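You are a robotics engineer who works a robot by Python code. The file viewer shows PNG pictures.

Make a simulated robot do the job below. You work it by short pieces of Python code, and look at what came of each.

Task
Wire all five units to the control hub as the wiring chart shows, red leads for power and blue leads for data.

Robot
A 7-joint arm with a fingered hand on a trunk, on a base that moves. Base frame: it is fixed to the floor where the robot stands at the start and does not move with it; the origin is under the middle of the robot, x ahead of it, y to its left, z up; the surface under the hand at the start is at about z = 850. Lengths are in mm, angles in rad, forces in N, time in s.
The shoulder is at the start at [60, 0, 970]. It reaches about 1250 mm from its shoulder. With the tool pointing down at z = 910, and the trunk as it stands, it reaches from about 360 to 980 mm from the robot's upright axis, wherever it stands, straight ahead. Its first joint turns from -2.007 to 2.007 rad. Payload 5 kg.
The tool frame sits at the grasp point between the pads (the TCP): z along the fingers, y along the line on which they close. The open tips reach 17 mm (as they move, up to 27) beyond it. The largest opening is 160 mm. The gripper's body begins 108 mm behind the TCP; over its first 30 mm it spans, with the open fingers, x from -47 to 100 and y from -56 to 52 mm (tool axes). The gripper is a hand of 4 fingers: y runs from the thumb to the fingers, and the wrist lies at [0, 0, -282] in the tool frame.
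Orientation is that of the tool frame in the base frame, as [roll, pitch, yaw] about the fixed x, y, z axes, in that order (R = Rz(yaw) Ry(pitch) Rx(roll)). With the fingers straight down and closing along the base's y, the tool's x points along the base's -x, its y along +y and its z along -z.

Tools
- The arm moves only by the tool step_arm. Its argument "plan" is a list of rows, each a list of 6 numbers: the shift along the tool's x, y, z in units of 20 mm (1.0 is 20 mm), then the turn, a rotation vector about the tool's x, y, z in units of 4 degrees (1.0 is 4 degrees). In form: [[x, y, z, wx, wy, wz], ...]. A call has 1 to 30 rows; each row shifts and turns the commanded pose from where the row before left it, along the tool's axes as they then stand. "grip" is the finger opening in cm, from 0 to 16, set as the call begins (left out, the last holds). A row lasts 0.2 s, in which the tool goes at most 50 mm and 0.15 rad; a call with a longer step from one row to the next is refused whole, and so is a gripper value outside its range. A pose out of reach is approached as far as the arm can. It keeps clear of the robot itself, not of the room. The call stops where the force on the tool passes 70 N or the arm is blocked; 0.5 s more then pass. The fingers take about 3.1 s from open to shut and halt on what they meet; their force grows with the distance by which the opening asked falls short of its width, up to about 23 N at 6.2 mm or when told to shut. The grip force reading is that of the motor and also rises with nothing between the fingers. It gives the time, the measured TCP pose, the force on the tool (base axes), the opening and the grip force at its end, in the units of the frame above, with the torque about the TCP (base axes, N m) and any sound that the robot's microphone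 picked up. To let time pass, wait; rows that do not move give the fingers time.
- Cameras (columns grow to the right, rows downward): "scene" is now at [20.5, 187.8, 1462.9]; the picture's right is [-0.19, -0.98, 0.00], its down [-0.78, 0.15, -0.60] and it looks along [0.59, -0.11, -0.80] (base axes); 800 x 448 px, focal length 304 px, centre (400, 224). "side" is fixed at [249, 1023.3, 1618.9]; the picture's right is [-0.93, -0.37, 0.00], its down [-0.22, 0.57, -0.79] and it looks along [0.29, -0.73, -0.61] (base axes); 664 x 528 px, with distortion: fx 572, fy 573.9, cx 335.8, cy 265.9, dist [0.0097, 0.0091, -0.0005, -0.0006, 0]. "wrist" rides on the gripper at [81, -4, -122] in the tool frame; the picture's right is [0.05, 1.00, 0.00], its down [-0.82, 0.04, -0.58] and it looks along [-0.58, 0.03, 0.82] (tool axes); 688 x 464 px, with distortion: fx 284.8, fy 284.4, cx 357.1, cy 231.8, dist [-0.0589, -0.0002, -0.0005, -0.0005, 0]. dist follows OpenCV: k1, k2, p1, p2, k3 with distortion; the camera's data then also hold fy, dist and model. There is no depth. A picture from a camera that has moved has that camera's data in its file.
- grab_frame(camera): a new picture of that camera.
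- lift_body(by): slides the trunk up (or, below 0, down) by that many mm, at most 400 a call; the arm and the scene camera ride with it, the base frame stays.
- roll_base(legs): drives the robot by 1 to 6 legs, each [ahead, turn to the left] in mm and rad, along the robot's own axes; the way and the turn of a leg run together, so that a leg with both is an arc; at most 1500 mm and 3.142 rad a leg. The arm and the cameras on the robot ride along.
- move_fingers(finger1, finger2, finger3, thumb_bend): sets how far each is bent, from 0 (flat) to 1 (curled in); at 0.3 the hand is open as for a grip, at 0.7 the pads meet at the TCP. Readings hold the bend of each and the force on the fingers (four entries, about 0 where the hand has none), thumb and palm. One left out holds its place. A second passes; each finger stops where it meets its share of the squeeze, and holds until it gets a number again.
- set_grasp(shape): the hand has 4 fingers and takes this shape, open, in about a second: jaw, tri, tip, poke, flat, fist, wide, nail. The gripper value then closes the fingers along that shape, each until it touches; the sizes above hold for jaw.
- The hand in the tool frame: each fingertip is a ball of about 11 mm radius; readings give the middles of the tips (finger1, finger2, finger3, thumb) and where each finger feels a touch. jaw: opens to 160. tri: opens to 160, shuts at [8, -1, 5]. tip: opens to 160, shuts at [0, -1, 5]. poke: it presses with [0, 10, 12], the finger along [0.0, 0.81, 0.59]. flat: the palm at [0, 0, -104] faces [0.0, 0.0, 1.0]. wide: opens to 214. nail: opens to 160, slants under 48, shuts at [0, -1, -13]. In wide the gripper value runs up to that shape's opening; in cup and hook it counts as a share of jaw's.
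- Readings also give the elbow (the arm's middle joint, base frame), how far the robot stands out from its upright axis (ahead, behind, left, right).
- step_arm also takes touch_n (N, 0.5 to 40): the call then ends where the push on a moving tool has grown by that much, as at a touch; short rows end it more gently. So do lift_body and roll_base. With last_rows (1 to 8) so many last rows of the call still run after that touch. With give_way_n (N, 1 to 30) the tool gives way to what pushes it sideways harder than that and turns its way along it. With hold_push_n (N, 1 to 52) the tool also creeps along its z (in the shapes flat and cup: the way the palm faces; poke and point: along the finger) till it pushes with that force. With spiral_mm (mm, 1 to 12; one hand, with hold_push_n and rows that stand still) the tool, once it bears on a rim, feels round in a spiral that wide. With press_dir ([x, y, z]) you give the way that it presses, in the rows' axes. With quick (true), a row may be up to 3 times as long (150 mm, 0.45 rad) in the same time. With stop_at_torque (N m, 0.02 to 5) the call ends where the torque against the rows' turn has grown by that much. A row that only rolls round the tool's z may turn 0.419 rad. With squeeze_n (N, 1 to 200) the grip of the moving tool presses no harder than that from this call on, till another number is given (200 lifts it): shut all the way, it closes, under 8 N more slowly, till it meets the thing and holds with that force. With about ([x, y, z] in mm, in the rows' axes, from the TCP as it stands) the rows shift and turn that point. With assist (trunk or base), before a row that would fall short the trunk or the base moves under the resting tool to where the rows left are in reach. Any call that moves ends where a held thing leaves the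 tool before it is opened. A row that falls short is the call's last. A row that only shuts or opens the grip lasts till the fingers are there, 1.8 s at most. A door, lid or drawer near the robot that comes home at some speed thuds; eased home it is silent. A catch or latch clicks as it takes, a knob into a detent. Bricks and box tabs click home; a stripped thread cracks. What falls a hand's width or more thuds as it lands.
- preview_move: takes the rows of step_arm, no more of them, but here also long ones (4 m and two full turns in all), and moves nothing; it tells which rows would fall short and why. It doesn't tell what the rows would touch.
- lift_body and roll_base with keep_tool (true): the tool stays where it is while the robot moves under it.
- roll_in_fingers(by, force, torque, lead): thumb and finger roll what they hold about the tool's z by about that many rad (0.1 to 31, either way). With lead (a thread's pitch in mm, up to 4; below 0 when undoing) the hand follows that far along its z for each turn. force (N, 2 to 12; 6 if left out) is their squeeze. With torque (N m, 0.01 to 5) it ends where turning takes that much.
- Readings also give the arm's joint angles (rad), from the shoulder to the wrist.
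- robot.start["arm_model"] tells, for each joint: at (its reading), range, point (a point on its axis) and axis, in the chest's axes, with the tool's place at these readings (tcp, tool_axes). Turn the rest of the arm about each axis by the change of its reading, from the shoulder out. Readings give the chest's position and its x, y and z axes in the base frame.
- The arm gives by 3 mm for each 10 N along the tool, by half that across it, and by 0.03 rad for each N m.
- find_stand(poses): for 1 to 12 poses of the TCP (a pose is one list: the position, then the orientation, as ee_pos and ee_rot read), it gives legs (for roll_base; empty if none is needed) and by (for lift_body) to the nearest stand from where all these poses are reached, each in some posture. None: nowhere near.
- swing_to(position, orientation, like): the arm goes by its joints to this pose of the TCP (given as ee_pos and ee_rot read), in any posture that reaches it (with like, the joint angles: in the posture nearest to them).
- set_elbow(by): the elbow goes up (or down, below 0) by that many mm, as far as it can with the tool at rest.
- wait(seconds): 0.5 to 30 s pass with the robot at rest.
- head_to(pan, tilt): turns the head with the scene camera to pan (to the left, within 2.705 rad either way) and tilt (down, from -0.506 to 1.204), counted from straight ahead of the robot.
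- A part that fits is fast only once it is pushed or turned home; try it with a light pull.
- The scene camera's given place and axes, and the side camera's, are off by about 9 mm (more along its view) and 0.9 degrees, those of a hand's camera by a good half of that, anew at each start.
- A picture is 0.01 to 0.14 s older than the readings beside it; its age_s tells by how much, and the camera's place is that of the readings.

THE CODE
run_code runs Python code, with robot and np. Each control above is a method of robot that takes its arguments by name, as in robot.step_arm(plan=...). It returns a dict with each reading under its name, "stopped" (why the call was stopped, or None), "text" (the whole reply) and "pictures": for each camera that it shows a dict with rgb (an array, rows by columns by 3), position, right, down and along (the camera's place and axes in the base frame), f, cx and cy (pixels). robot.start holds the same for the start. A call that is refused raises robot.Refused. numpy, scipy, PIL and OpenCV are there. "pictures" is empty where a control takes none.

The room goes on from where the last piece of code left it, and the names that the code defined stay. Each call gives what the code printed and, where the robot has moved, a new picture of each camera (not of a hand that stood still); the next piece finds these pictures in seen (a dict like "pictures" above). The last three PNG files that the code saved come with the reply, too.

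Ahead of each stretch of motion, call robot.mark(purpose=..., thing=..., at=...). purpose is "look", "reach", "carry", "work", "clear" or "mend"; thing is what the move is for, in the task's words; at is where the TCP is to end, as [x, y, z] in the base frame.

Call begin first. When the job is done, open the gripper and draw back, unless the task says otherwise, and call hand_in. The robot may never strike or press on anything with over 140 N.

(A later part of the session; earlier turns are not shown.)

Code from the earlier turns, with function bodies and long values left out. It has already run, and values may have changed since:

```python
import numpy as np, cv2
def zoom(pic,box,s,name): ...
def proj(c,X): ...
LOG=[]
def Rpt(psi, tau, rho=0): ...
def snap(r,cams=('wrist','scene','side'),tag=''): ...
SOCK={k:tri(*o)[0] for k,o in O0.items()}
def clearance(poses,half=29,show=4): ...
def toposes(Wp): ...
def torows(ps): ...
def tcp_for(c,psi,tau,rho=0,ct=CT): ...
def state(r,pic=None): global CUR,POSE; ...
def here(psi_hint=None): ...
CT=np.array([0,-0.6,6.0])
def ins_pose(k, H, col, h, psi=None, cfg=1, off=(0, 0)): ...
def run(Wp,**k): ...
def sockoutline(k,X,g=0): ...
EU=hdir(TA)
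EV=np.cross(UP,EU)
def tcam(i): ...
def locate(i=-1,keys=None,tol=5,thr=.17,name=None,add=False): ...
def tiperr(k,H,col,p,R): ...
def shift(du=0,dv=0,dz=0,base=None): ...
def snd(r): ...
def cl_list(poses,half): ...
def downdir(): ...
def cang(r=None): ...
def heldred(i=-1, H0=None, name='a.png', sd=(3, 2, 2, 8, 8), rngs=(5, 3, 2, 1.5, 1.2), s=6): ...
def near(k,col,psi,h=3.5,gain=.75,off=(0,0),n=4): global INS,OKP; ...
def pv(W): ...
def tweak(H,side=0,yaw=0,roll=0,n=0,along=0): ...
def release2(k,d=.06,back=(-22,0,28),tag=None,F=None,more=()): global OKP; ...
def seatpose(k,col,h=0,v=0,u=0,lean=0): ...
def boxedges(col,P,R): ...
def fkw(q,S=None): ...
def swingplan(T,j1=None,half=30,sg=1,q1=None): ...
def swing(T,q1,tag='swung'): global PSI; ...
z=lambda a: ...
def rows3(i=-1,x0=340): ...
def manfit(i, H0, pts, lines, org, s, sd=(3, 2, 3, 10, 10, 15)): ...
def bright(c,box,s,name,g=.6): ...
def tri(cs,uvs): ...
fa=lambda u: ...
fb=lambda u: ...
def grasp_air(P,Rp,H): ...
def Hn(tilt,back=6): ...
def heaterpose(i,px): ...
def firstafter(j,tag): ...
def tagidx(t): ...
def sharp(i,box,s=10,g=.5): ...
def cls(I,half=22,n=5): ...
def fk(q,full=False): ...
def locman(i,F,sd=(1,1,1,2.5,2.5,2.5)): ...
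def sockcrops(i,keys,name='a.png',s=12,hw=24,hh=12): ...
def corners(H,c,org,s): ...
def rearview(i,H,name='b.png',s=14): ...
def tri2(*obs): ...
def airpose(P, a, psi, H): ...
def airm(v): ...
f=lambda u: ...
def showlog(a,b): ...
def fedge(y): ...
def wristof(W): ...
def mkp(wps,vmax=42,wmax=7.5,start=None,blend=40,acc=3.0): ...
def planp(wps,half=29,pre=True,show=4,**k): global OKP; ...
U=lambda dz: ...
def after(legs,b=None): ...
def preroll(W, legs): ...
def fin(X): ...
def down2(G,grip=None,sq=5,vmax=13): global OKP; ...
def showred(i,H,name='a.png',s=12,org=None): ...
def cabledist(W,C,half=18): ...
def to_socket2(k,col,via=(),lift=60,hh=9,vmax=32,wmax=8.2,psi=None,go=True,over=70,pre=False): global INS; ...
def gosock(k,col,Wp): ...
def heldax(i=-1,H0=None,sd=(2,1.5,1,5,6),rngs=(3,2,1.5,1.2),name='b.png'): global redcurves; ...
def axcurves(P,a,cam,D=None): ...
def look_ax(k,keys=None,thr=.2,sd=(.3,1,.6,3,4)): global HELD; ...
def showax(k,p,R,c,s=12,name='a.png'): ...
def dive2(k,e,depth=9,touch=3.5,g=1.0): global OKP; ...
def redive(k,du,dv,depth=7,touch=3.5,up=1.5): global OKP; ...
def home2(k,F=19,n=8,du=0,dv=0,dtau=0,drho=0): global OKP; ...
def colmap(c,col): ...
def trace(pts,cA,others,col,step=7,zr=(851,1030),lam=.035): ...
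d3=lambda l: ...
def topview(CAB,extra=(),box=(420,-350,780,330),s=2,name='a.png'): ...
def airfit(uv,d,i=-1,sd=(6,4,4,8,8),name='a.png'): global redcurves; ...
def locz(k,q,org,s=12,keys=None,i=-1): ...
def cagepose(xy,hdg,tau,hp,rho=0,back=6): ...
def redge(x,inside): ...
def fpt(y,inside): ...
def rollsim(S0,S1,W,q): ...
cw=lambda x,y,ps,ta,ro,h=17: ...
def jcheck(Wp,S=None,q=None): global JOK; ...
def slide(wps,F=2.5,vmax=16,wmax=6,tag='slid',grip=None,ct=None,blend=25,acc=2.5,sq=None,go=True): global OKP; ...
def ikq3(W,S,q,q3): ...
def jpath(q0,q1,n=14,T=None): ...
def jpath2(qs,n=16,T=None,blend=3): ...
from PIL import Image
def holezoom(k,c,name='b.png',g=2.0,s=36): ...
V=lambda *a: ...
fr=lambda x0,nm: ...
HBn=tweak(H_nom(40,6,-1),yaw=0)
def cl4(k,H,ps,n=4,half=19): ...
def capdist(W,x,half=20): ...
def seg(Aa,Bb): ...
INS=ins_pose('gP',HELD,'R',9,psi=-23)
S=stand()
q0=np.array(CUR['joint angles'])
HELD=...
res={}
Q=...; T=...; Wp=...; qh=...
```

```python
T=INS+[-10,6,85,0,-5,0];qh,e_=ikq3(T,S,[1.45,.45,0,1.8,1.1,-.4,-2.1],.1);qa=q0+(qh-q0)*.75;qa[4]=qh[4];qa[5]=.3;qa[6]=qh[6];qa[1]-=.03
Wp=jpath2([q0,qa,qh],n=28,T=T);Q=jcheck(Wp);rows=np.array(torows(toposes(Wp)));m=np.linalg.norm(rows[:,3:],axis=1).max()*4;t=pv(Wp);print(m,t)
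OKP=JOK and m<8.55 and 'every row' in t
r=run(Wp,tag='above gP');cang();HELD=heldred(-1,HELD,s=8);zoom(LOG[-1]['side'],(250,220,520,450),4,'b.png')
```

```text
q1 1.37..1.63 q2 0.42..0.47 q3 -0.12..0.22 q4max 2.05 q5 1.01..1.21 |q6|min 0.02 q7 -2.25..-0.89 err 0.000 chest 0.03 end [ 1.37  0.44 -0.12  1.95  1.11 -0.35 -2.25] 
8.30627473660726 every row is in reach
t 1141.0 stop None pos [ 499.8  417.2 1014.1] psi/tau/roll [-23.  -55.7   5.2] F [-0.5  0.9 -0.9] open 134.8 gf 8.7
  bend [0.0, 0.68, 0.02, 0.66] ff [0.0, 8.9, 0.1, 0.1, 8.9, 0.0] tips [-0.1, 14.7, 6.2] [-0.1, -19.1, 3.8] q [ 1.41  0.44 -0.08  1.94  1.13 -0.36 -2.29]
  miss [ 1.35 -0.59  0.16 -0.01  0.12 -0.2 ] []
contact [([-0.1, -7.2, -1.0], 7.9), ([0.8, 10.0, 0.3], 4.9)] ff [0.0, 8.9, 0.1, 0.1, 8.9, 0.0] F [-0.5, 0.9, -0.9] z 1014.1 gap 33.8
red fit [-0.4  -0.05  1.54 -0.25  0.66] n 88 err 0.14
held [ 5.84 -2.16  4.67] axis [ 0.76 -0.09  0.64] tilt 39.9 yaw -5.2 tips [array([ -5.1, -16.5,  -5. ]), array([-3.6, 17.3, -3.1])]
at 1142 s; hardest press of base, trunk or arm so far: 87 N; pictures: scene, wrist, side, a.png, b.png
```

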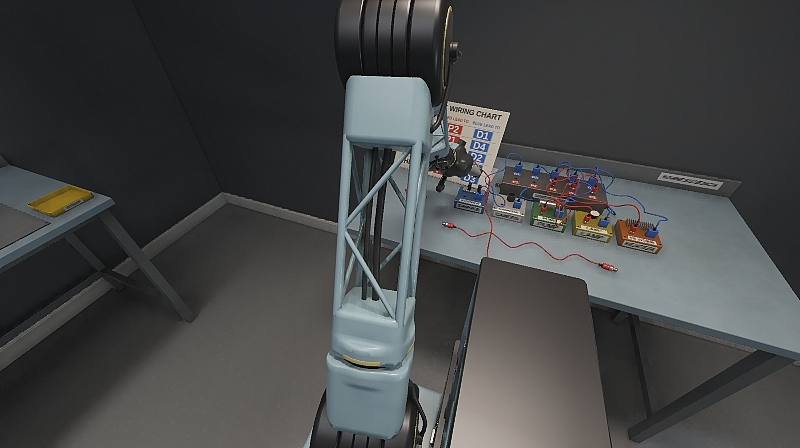

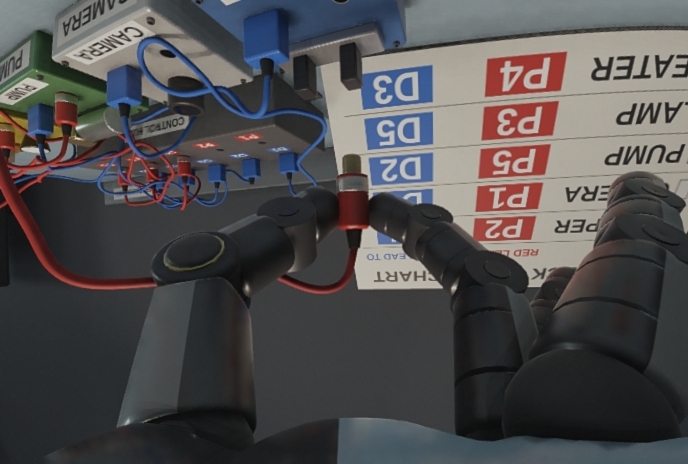

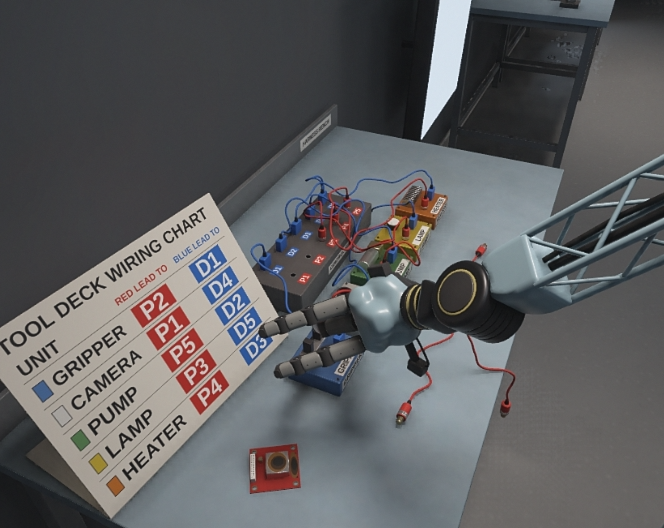

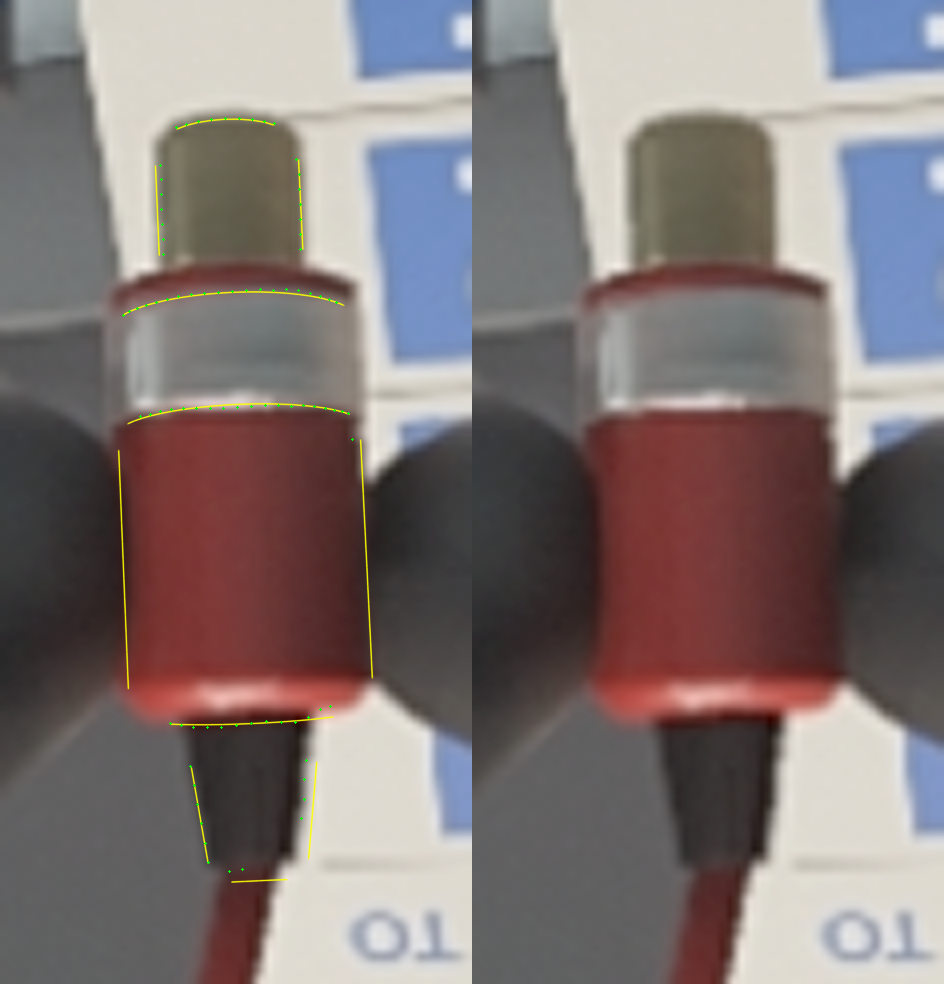

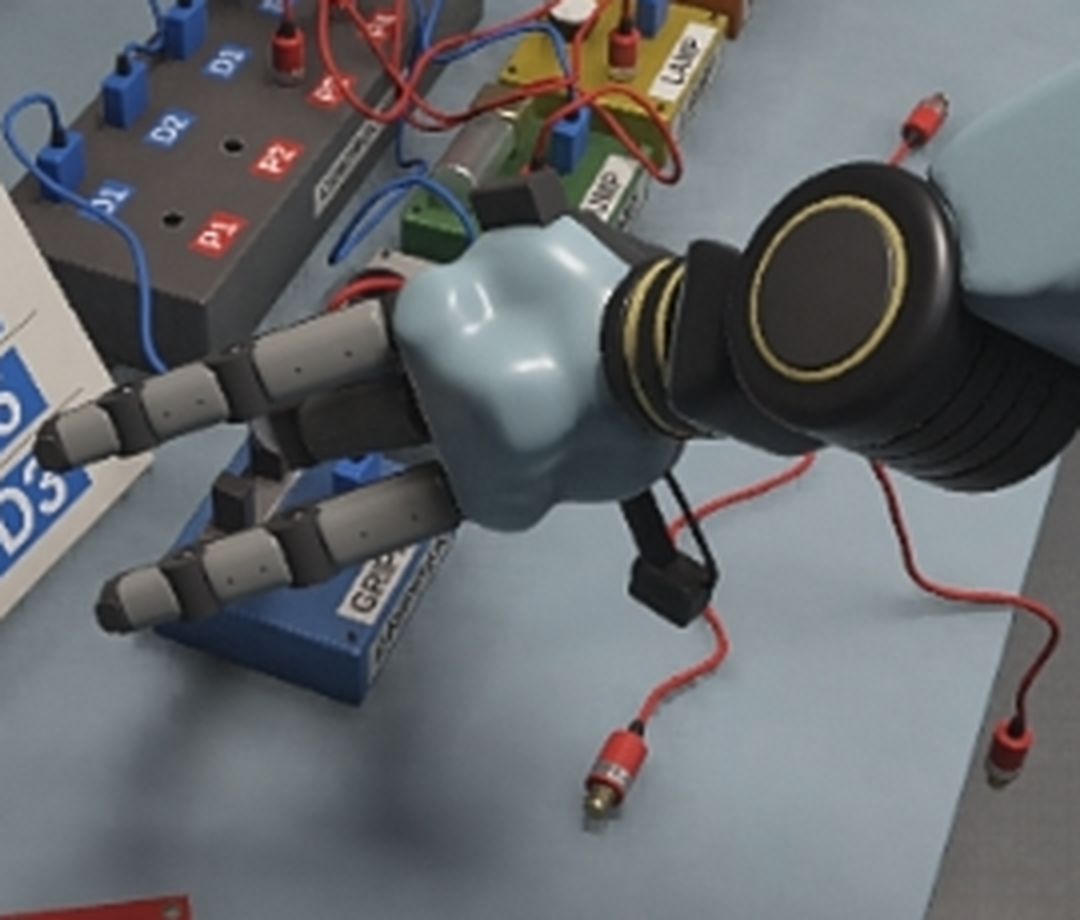

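```python
a_=np.array([.77,-.09,.635]);a_/=np.linalg.norm(a_);w_=np.array([0,-1.,0]);w_-=(w_@a_)*a_;w_/=np.linalg.norm(w_);HELD=(np.array([5.05,-2.1,6.1]),np.array([a_,w_,np.cross(a_,w_)]).T)
INS=ins_pose('gP',HELD,'R',12,psi=-23);b=here();INS[3]+=360*np.round((b[3]-INS[3])/360);print(INS)
Wp=planp([INS+[-3,2,40,0,0,0],INS],18,vmax=16,wmax=3,acc=2,blend=10);Wp=np.vstack([Wp,INS]);jcheck(Wp)
robot.mark(purpose='carry',thing="red lead to the gripper unit's power socket",at=INS[:3].round().tolist())
r=run(Wp,tag='hover gP');cang();H_=heldred(-1,HELD,s=8,name=None)
p,R,c=locate(-1,['gP'],thr=.3,tol=7);tiperr('gP',HELD,'R',p,R)
def showside(k,p,R,c,name='a.png',s=14,g=1.3,H=None):
    H=H or HELD;a=H[1][:,0];t=np.linspace(0,6.283,25)[:,None];tp=proj(tcam(-1),H[0]+23.8*a+4.7*(np.cos(t)*H[1][:,1]+np.sin(t)*H[1][:,2]));so=proj(c,sockoutline(k,SOCK[k]))
    U_=np.vstack([tp,so]);lo=(U_.min(0)-[14,10]).astype(int);hi=(U_.max(0)+[14,22]).astype(int)
    im=np.clip(np.array(Image.fromarray(c['rgb']).crop((*lo,*hi)).resize(tuple((hi-lo)*s),Image.BICUBIC))*g,0,255).astype(np.uint8).copy();im0=im.copy()
    for X,col in((so,(0,255,0)),(tp,(0,255,255))): cv2.polylines(im,[((X-lo+.5)*s*16).astype(np.int32)],True,col,1,cv2.LINE_AA,4)
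    Image.fromarray(np.hstack([im,im0])).save(name);print('origin',lo,'hole at',(proj(c,SOCK[k])-lo+.5)*s);return lo
o=showside('gP',p,R,c)
```

```text
[506.79 410.67 931.17 -23.   -50.49   5.15]
clear: feat g/f2 9.1@7, plug gD/thumb 10.7@7, plug gD/nail 15.1@7, feat g/nail 16.3@7
7 rows; every row is in reach
q1 1.41..1.47 q2 0.44..0.55 q3 -0.10..-0.04 q4max 1.94 q5 1.06..1.21 |q6|min 0.29 q7 -2.36..-2.22 err 0.000 chest -0.05 end [ 1.47  0.55 -0.04  1.91  1.06 -0.33 -2.22] 
t 1146.1 stop None pos [507.8 411.4 931. ] psi/tau/roll [-23.  -51.    5.5] F [ 0.4 -1.2 -0.4] open 134.8 gf 8.7
  bend [0.0, 0.68, 0.01, 0.66] ff [0.1, 9.0, 0.0, 0.0, 8.9, 0.0] tips [-0.1, 14.7, 6.2] [-0.1, -19.1, 3.8] q [ 1.47  0.56 -0.03  1.92  1.02 -0.34 -2.18]
  miss [ 0.77 -0.35 -0.29 -0.03 -0.5   0.28] []
contact [([-0.3, -7.7, -0.2], 2.7), ([1.1, 10.9, -0.3], 6.0)] ff [0.1, 9.0, 0.0, 0.0, 8.9, 0.0] F [0.4, -1.2, -0.4] z 931.0 gap 33.8
red fit [ 0.37  0.08  0.67 -0.15 -2.65] n 90 err 0.15
held [ 5.76 -2.18  5.58] axis [ 0.8  -0.09  0.6 ] tilt 36.9 yaw -5.0 tips [array([ -5.8, -16.4,  -4. ]), array([-4.3, 17.4, -2.1])]
locate [0. 0. 0. 0. 0. 0.] {}
tip rel. socket (u,v,h) [ 1.02 -0.44 11.81] lean u,v [0.56 0.1 ] yaw -19.7
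origin [326 120] hole at [341.39 213.25]
at 1147 s; hardest press of base, trunk or arm so far: 87 N; pictures: scene, wrist, side, a.png
```

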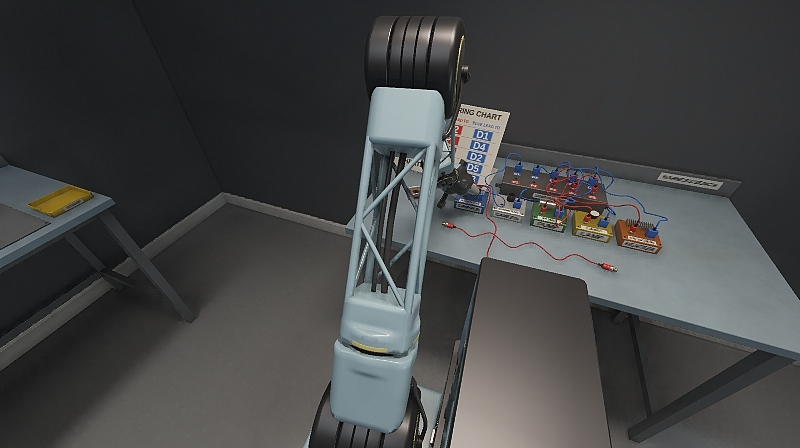

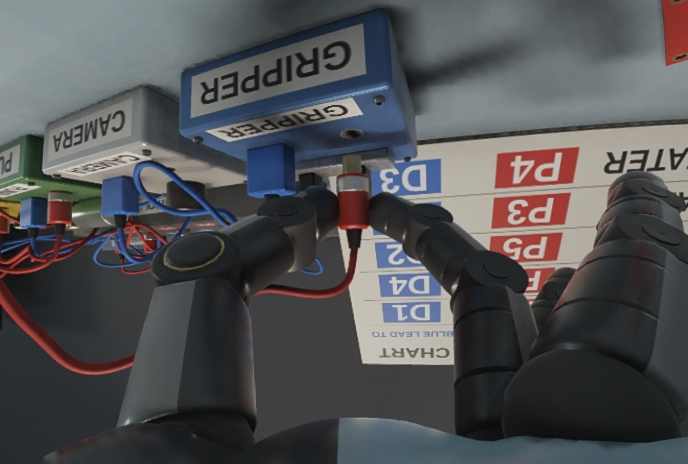

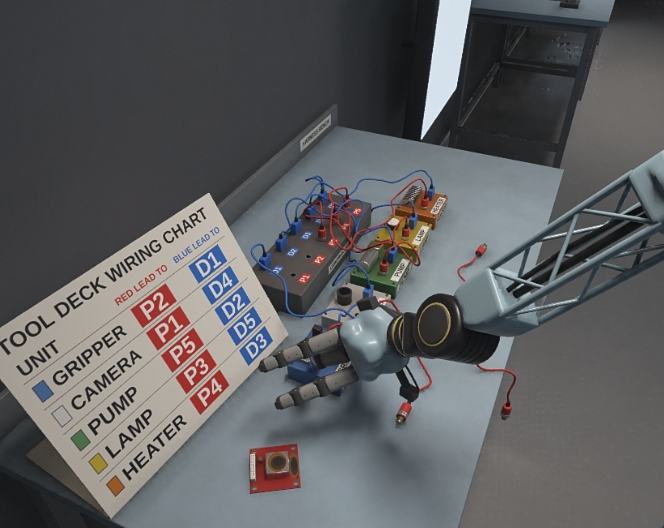

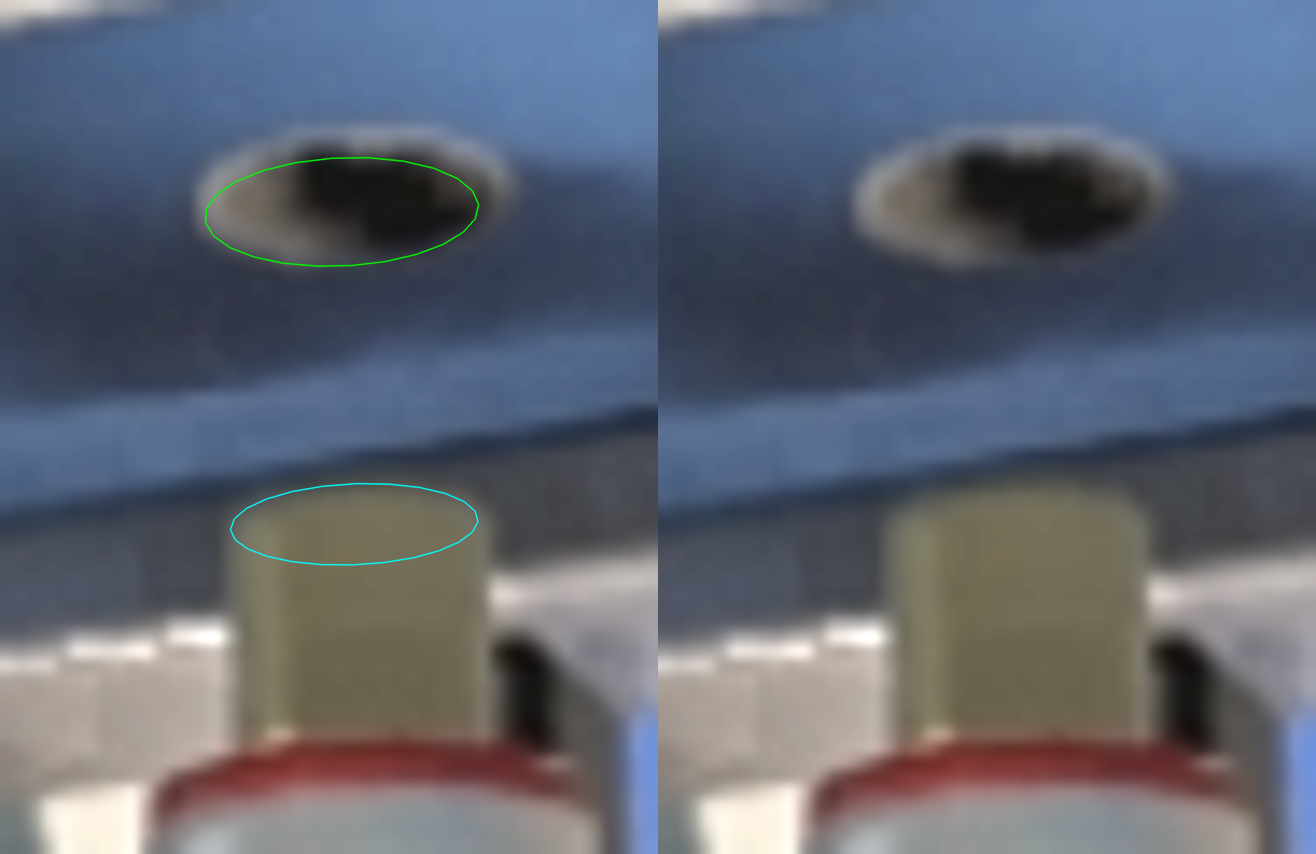

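View /tmp/a.png

```text
The path /tmp/a.png does not exist. Please provide a valid path.
```

```python
import inspect
import os;print(os.getcwd())
p,R,c=locate(-1,['zz'][:0] or None,thr=.0)
o=showside('gP',p,R,c,s=14)
Image.fromarray(LOG[-1]['wrist']['rgb']).save('b.png')
```

```text
/workdir/runs/start0
locate [0. 0. 0. 0. 0. 0.] {}
origin [326 120] hole at [341.39 213.25]
at 1147 s; hardest press of base, trunk or arm so far: 87 N; pictures: a.png, b.png
```

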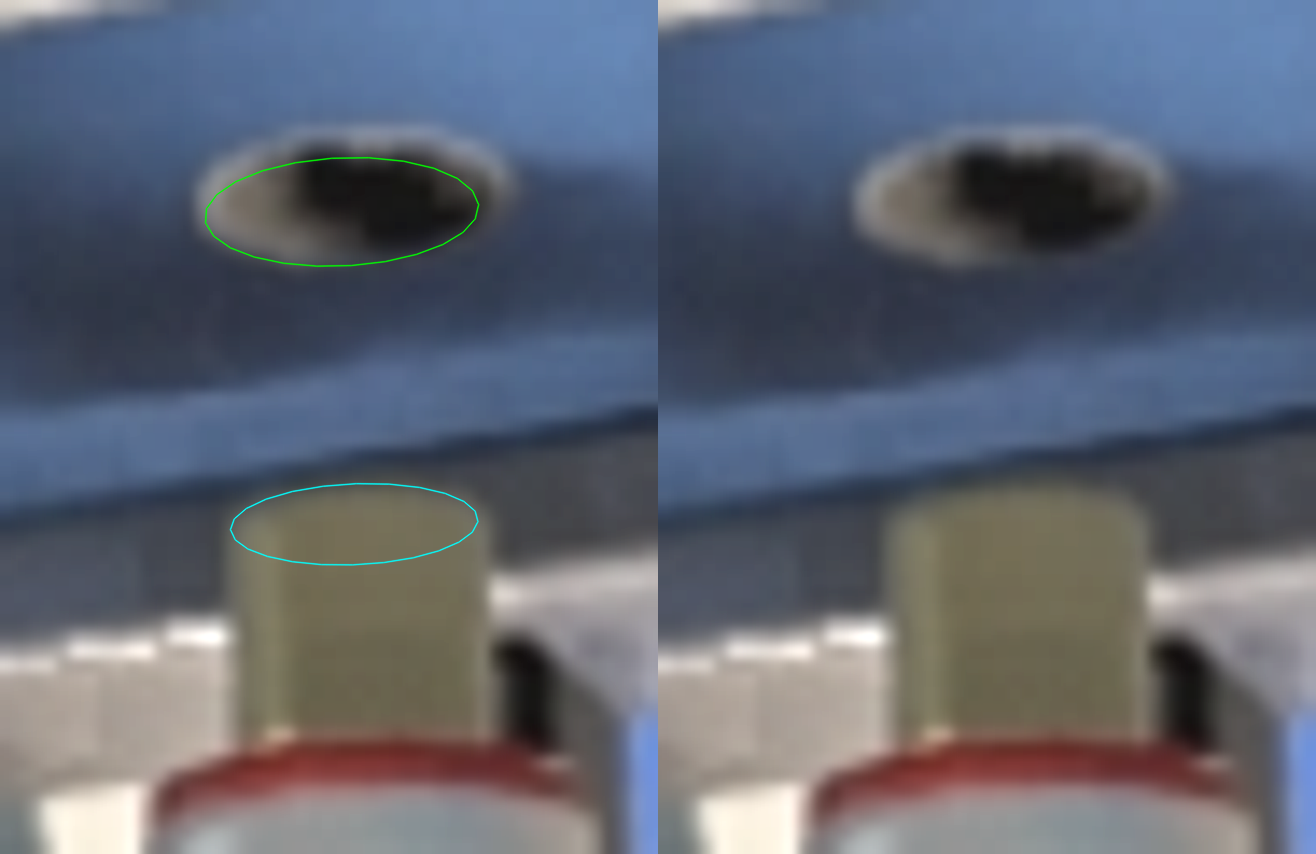

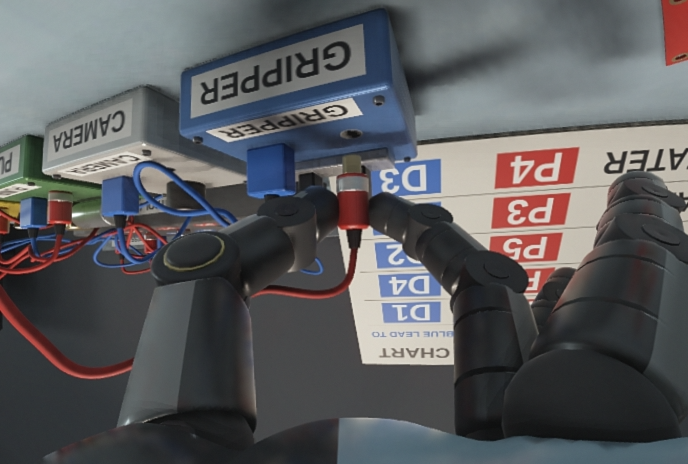

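```python
p,R,c=locz('gP',(355,196),o,s=14,keys=['gP']);e=tiperr('gP',HELD,'R',p,R)
print(here(),INS)
T=ins_pose('gP',HELD,'R',3.2,psi=-23);print(T, cl_list(toposes([T+[0,0,-3.2-11,0,0,0]]),18)[:4])
print(CUR['bend'],CUR['finger forces'])
```

```text
['gP']
locman [-0.45  0.49  0.16 -0.51 -0.42 -0.16] [-0.  0.]
tip rel. socket (u,v,h) [ 1.05 -1.04 12.34] lean u,v [0.59 0.08] yaw -19.8
[507.46 409.55 931.5  -23.05 -51.02   5.43] [506.79 410.67 931.17 -23.   -50.49   5.15]
[506.79 410.67 922.37 -23.   -50.49   5.15] [(np.float64(1.4), 'unit g', 'nail'), (np.float64(5.1), 'feat g', 'f2'), (np.float64(5.4), 'plug gD', 'thumb'), (np.float64(38.0), 'table', 'nail')]
[0.0, 0.68, 0.01, 0.66] [0.1, 9.0, 0.0, 0.0, 8.9, 0.0]
at 1147 s; hardest press of base, trunk or arm so far: 87 N; pictures: none, as the robot has not moved
```

```python
r=near('gP','R',-23,h=3.2,gain=1.0)
p,R,c=locate(-1,['gP'],thr=.0)
Hh=heldred(name='b.png')
o=showside('gP',p,R,c,s=14,H=Hh)
```

```text
correction [-0.7  1.1 -9.1  0.   0.5 -0.3] [(np.float64(2.6), 'unit g', 'nail'), (np.float64(5.1), 'feat g', 'f2'), (np.float64(5.4), 'plug gD', 'thumb')]
t 1148.1 stop None pos [504.7 412.2 921.5] psi/tau/roll [-23.2 -49.9   5.1] F [0.5 0.1 0.2] open 134.8 gf 9.2
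  bend [0.0, 0.68, 0.01, 0.66] ff [0.0, 8.9, 0.0, 0.1, 8.9, 0.1] tips [-0.1, 14.7, 6.2] [-0.1, -19.1, 3.8] q [ 1.45  0.57 -0.05  1.92  1.05 -0.33 -2.19]
  miss [-0.86  0.06 -1.2  -0.16  0.67 -0.01] []
locate [0. 0. 0. 0. 0. 0.] {}
red fit [-0.23  0.    1.68 -0.25 -0.09] n 88 err 0.15
held [ 5.95 -2.06  4.66] axis [ 0.77 -0.09  0.63] tilt 39.4 yaw -4.9 tips [array([ -5.1, -16.4,  -5. ]), array([-3.7, 17.4, -3.2])]
origin [327 140] hole at [344.89 205.19]
at 1148 s; hardest press of base, trunk or arm so far: 87 N; pictures: scene, wrist, side, b.png, a.png
```

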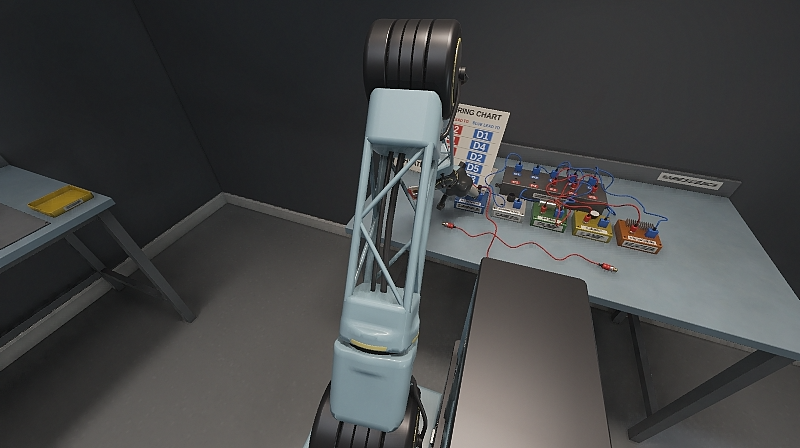

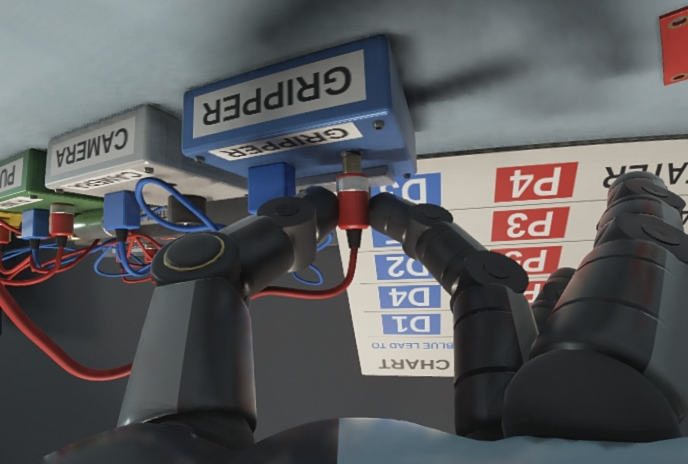

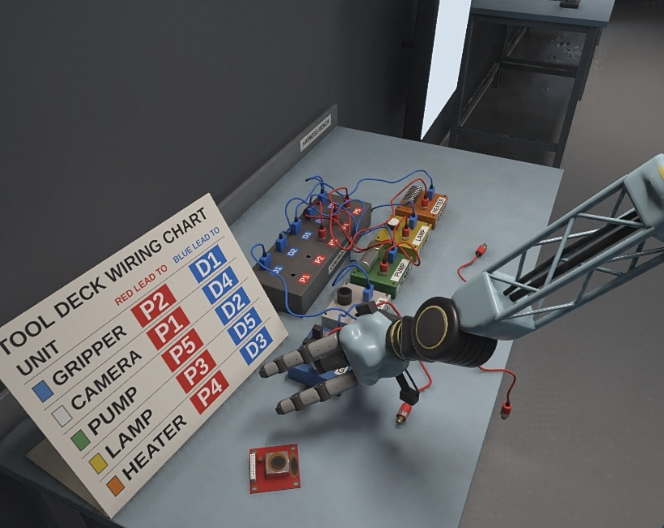

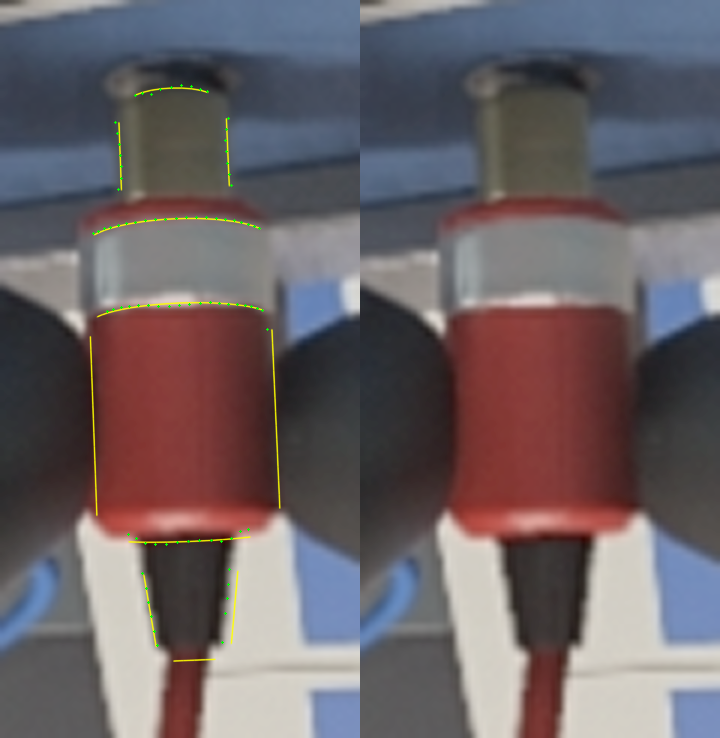

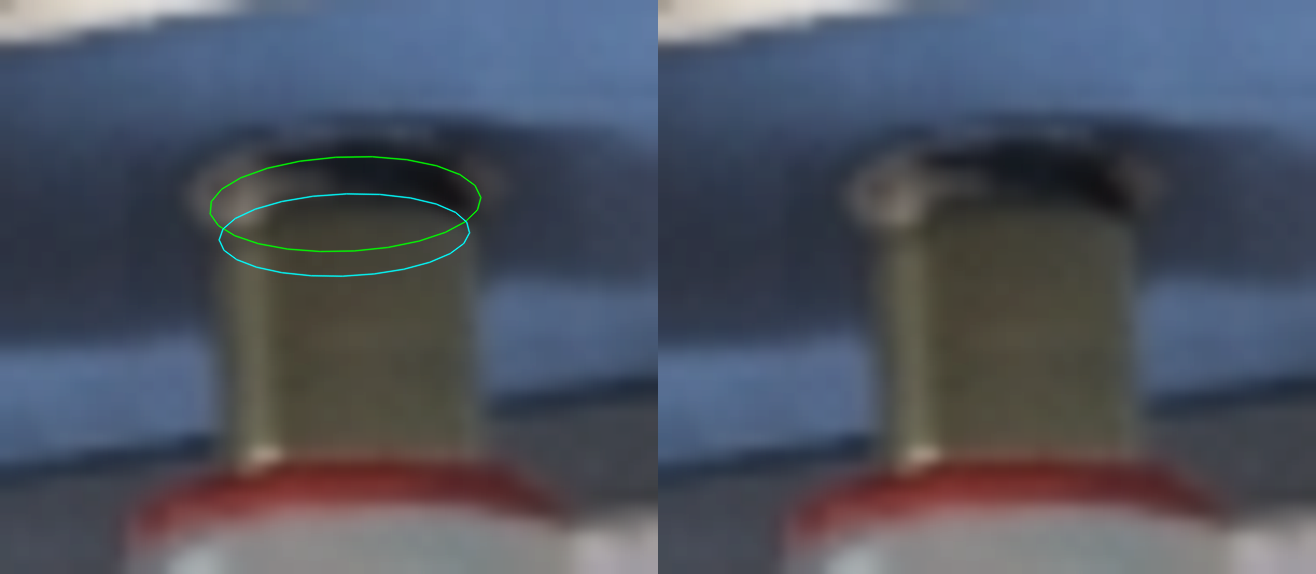

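```python
p,R,c=locz('gP',(348,187),o,s=14,keys=['gP'])
e1=tiperr('gP',HELD,'R',p,R);e2=tiperr('gP',Hh,'R',p,R)
print(CUR.get('touch'));cang()
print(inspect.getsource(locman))
for i in range(len(LOG)-8,len(LOG)): print(i,LOG[i].get('tag'))
```

```text
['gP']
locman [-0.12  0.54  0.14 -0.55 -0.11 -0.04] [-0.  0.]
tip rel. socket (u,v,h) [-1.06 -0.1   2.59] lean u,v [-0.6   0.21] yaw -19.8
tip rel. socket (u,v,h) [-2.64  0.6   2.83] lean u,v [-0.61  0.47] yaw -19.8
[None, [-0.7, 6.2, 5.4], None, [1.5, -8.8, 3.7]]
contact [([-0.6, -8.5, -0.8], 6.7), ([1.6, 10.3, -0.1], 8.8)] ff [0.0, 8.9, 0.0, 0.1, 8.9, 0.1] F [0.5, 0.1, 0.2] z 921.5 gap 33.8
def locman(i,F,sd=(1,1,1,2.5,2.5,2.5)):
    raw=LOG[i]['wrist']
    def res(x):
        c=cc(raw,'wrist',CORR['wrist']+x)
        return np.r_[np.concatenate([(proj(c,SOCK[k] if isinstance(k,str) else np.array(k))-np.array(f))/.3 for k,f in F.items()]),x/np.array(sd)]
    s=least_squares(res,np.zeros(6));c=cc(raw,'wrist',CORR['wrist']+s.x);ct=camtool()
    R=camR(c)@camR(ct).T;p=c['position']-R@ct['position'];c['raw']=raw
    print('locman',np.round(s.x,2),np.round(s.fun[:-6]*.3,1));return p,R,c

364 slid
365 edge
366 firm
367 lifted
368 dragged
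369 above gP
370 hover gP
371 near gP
at 1148 s; hardest press of base, trunk or arm so far: 87 N; pictures: none, as the robot has not moved
```

```python
def diveB(k,e,depth=9,touch=3.0,g=1.0):
    global OKP
    b=here();T=shift(-g*e[0],-g*e[1],0,b);OKP=True
    zs=np.arange(-max(e[2]-3.2,0),-e[2]-depth,-1.3);z0=CUR['ee_pos']
    W=np.array([b,shift(-.6*g*e[0],-.6*g*e[1],zs[0]*.5,b)]+[T+[0,0,z_,0,0,0] for z_ in zs])
    r=run(W,tag='in '+k,touch_n=touch);cang();d=np.array(r['ee_pos'])-z0;print('moved',np.round([d@EU,d@EV,d[2]],1),'-> h %.1f'%(e[2]+d[2]))
    return r
print(HBn if not callable(HBn) else 'fn')
r=diveB('gP',e1,depth=7)
p,R,c=locate(-1,['gP'],thr=.0)
Hh=heldred(name='b.png')
o=showside('gP',p,R,c,s=14,H=Hh)
```

```text
(array([ 4.6 , -1.  ,  8.86]), array([[ 0.77,  0.  ,  0.64],
       [ 0.  , -1.  ,  0.  ],
       [ 0.64,  0.  , -0.77]]))
t 1150.5 stop stopped in row 9: the force on the tool changed by as much as was asked; the commanded pose now lies on the row's line, as far along as the tool got pos [506.7 412.9 914.8] psi/tau/roll [-23.1 -49.9   5.1] F [-0.1 -1.1 -0.2] open 134.7 gf 8.6
  bend [0.0, 0.68, 0.01, 0.66] ff [0.0, 9.0, 0.0, 0.1, 9.6, 0.2] tips [-0.1, 14.7, 6.2] [-0.5, -19.2, 3.9] q [ 1.48  0.58 -0.02  1.91  1.04 -0.34 -2.2 ]
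  miss [-0.34  2.38  3.33  0.07 -0.02 -0.14] []
contact [([-0.5, -7.7, -2.5], 18.3), ([1.9, 8.9, 0.0], 12.1)] ff [0.0, 9.0, 0.0, 0.1, 9.6, 0.2] F [-0.1, -1.1, -0.2] z 914.8 gap 33.9
moved [ 2.   0.8 -6.7] -> h -4.1
locate [0. 0. 0. 0. 0. 0.] {}
red fit [ 0.74  0.17 -1.33 -0.01 -0.62] n 77 err 0.14
held [ 4.76 -2.34  7.53] axis [ 0.78 -0.09  0.63] tilt 38.9 yaw -5.1 tips [array([ -6.1, -16.6,  -2. ]), array([-4.8, 17.4, -0.5])]
origin [323 143] hole at [347.04 296.15]
at 1151 s; hardest press of base, trunk or arm so far: 87 N; pictures: scene, wrist, side, b.png, a.png
```

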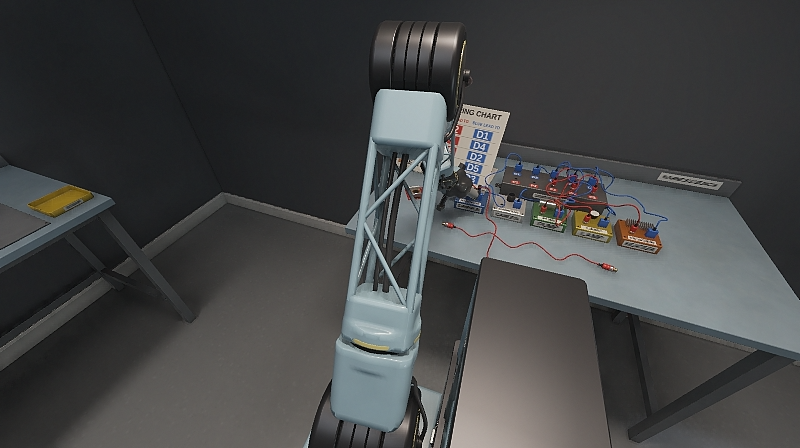

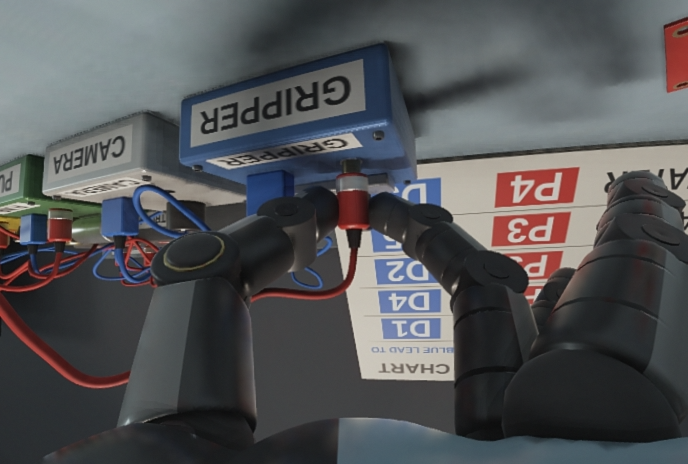

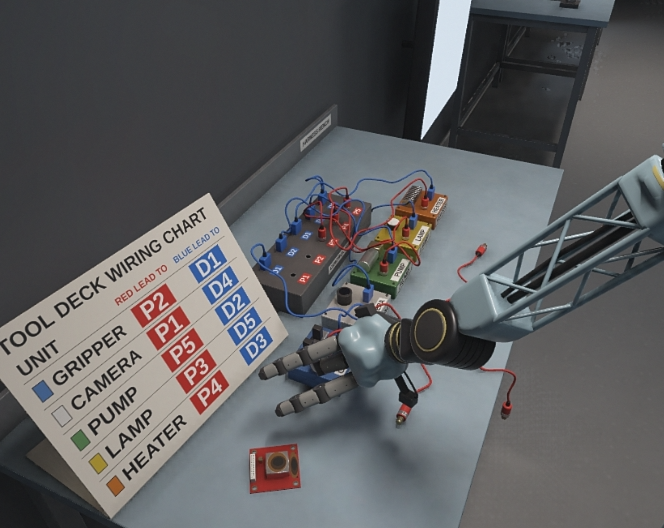

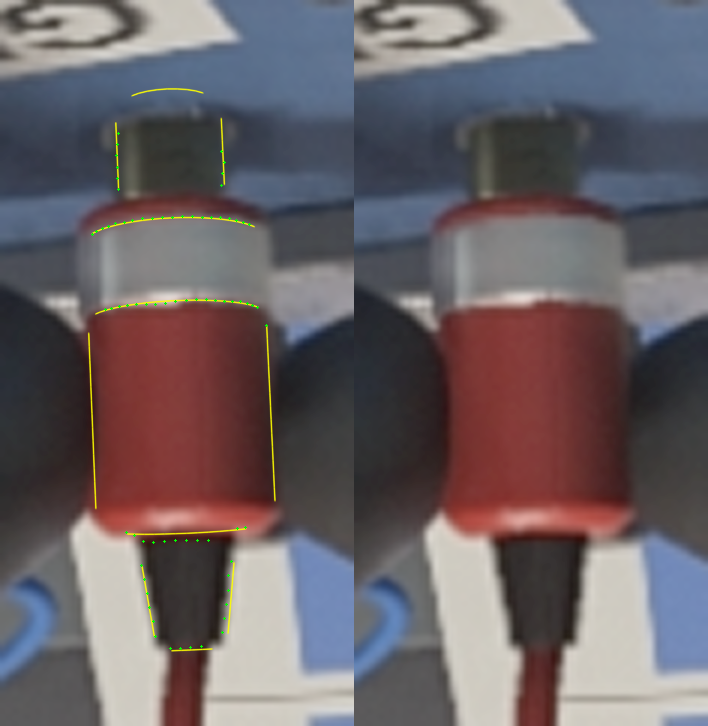

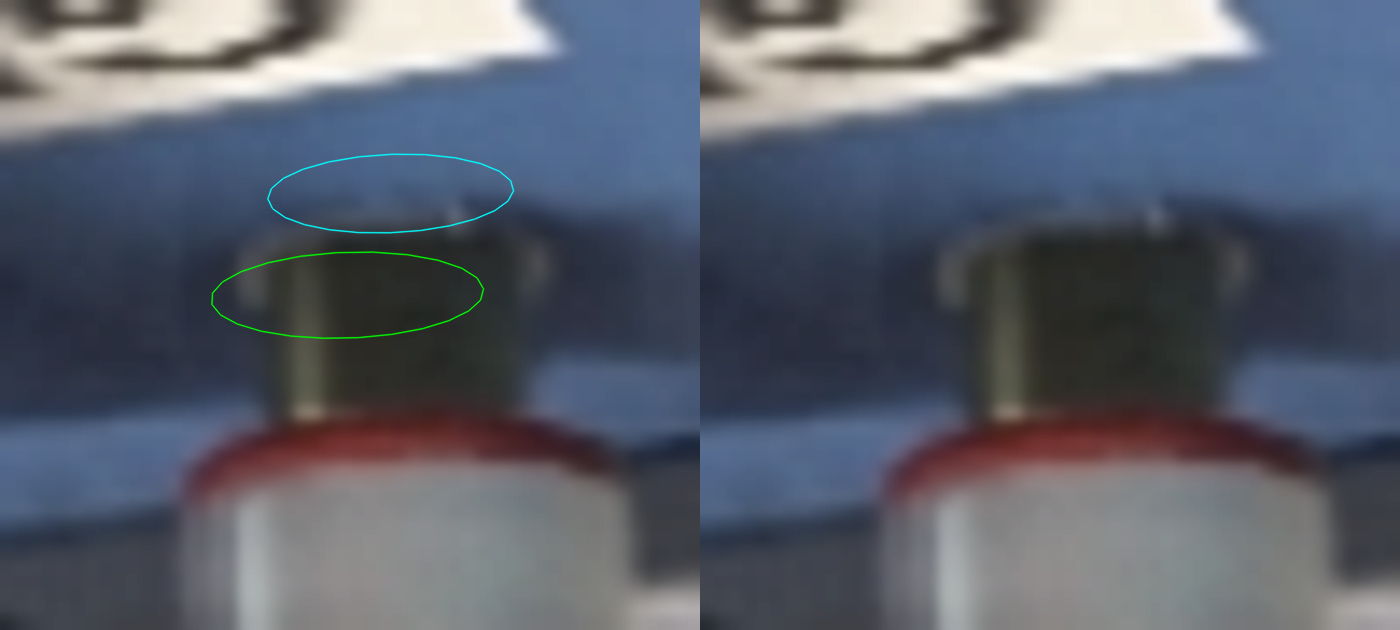

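```python
b=here();OKP=True;z0=CUR['ee_pos'][2]
W=np.array([b]+[shift(0,-.8*min(1,i/2),z_,b) for i,z_ in enumerate([-1,-2,-3,-3.8,-3.8,-3.8],1)])
r=run(W,tag='wedge gP');cang();print('sank',z0-r['ee_pos'][2],r.get('mean force'))
Hh=heldred(name='b.png')
zoom(LOG[-1]['wrist'],(300,140,410,250),7,'a.png')
```

```text
t 1151.8 stop None pos [506.6 411.8 914.2] psi/tau/roll [-23.1 -50.    5.1] F [ 0.06 -0.75  3.48] open 134.7 gf 9.5
  bend [0.0, 0.68, 0.01, 0.66] ff [0.0, 9.4, 0.1, 0.0, 9.7, 0.1] tips [-0.1, 14.7, 6.2] [-0.5, -19.2, 3.9] q [ 1.48  0.58 -0.02  1.92  1.03 -0.35 -2.19]
  miss [ 0.35 -0.41  1.47 -0.02 -0.15 -0.02] []
contact [([0.2, -7.8, -1.3], 9.6), ([1.1, 10.2, 0.1], 6.2)] ff [0.0, 9.4, 0.1, 0.0, 9.7, 0.1] F [0.4, -0.7, 2.6] z 914.2 gap 33.9
sank 0.599999999999909 [0.06, -0.75, 3.48]
red fit [-0.47  0.38  0.51 -1.07  2.05] n 78 err 0.17
held [ 5.   -2.37  5.58] axis [ 0.75 -0.07  0.66] tilt 41.6 yaw -4.1 tips [array([ -4.6, -16.8,  -3.8]), array([-4. , 17.2, -2.4])]
at 1152 s; hardest press of base, trunk or arm so far: 87 N; pictures: scene, wrist, side, b.png, a.png
```

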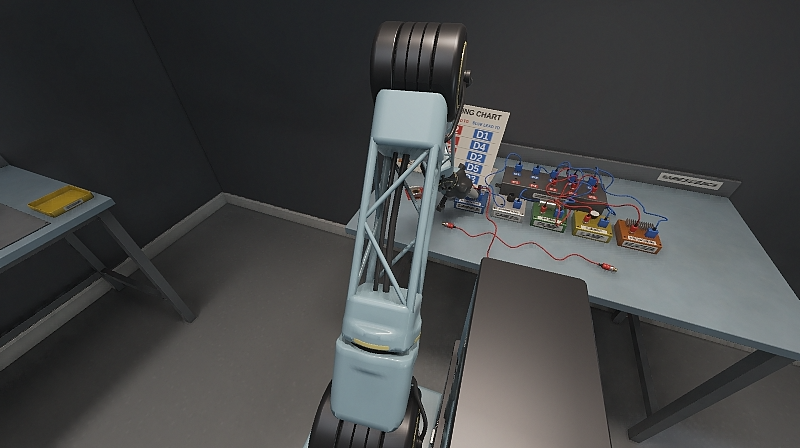

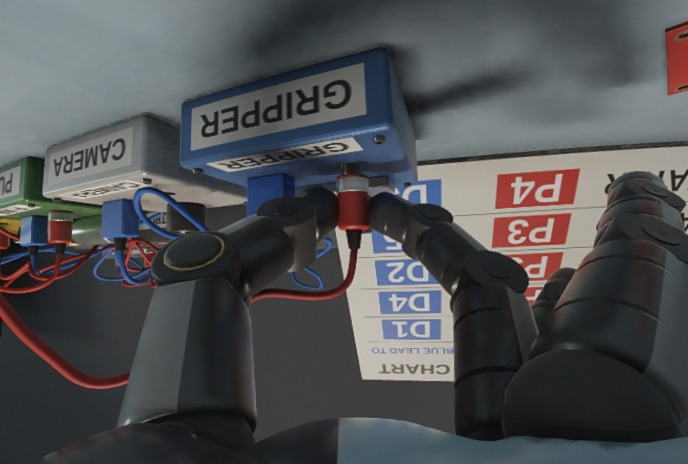

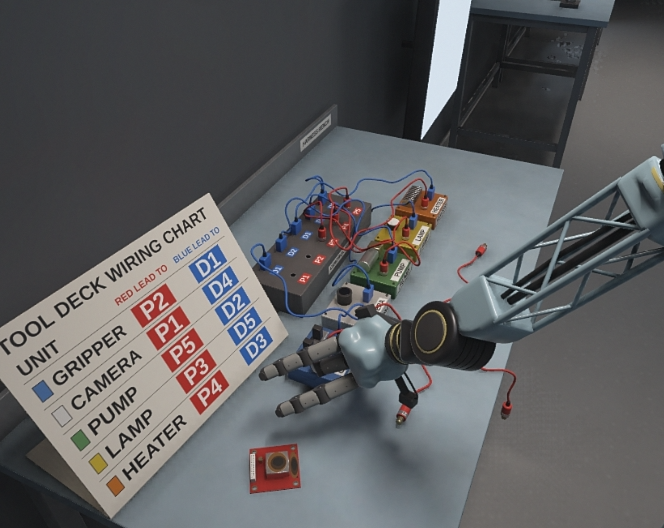

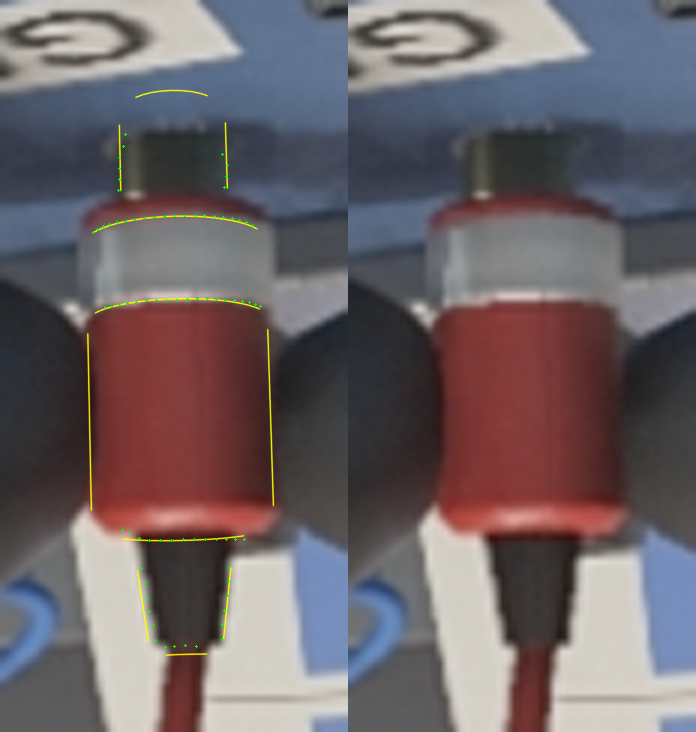

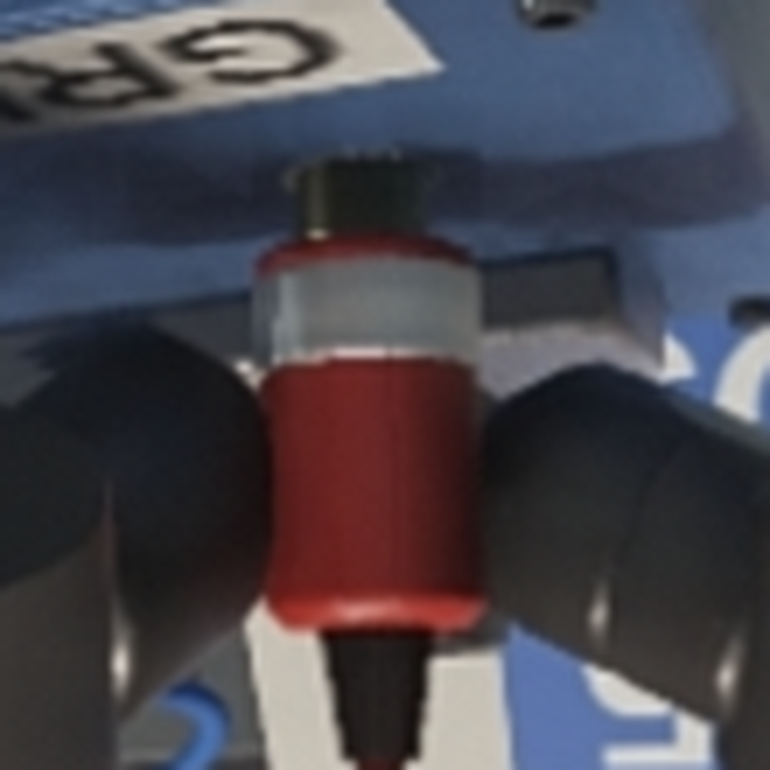

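```python
def homeB(k,F=19,n=8,du=0,dv=0,dtau=0,drho=0):
    global OKP
    b=here();OKP=True;z0=CUR['ee_pos'][2];c0=b[:3]+Rpt(*b[3:])@CT
    W=[tcp_for(c0+f*(du*EU+dv*EV),b[3],b[4]+f*dtau,b[5]+f*drho) for f in [0,.4,.8]+[1]*(n-2)]
    r=run(np.array(W),pics=False,hold_push_n=F,press_dir=downdir(),quiet=True);print(r['stopped'],r['force'],'sank %.1f'%(z0-r['ee_pos'][2]),snd(r));cang()
    snap(r,cams=('wrist',),tag='home '+k)
    zoom(LOG[-1]['wrist'],(300,140,410,250),7,'a.png');return r
r=homeB('gP',F=9,n=6,dv=-.5)
Hh=heldred(name='b.png')
```

```text
None [0.2, -0.7, 6.8] sank 3.1 []
contact [([-0.6, -8.2, -1.2], 9.3), ([1.0, 9.9, -0.4], 6.2)] ff [0.0, 10.0, 0.0, 0.1, 9.9, 0.0] F [0.2, -0.7, 6.8] z 911.1 gap 33.5
red fit [-0.8   0.09  0.7  -0.8   1.69] n 80 err 0.13
held [ 4.88 -2.07  5.21] axis [ 0.75 -0.08  0.66] tilt 41.2 yaw -4.4 tips [array([ -4.4, -16.5,  -4. ]), array([-3.2, 17. , -2.8])]
at 1153 s; hardest press of base, trunk or arm so far: 87 N; pictures: scene, wrist, side, a.png, b.png
```

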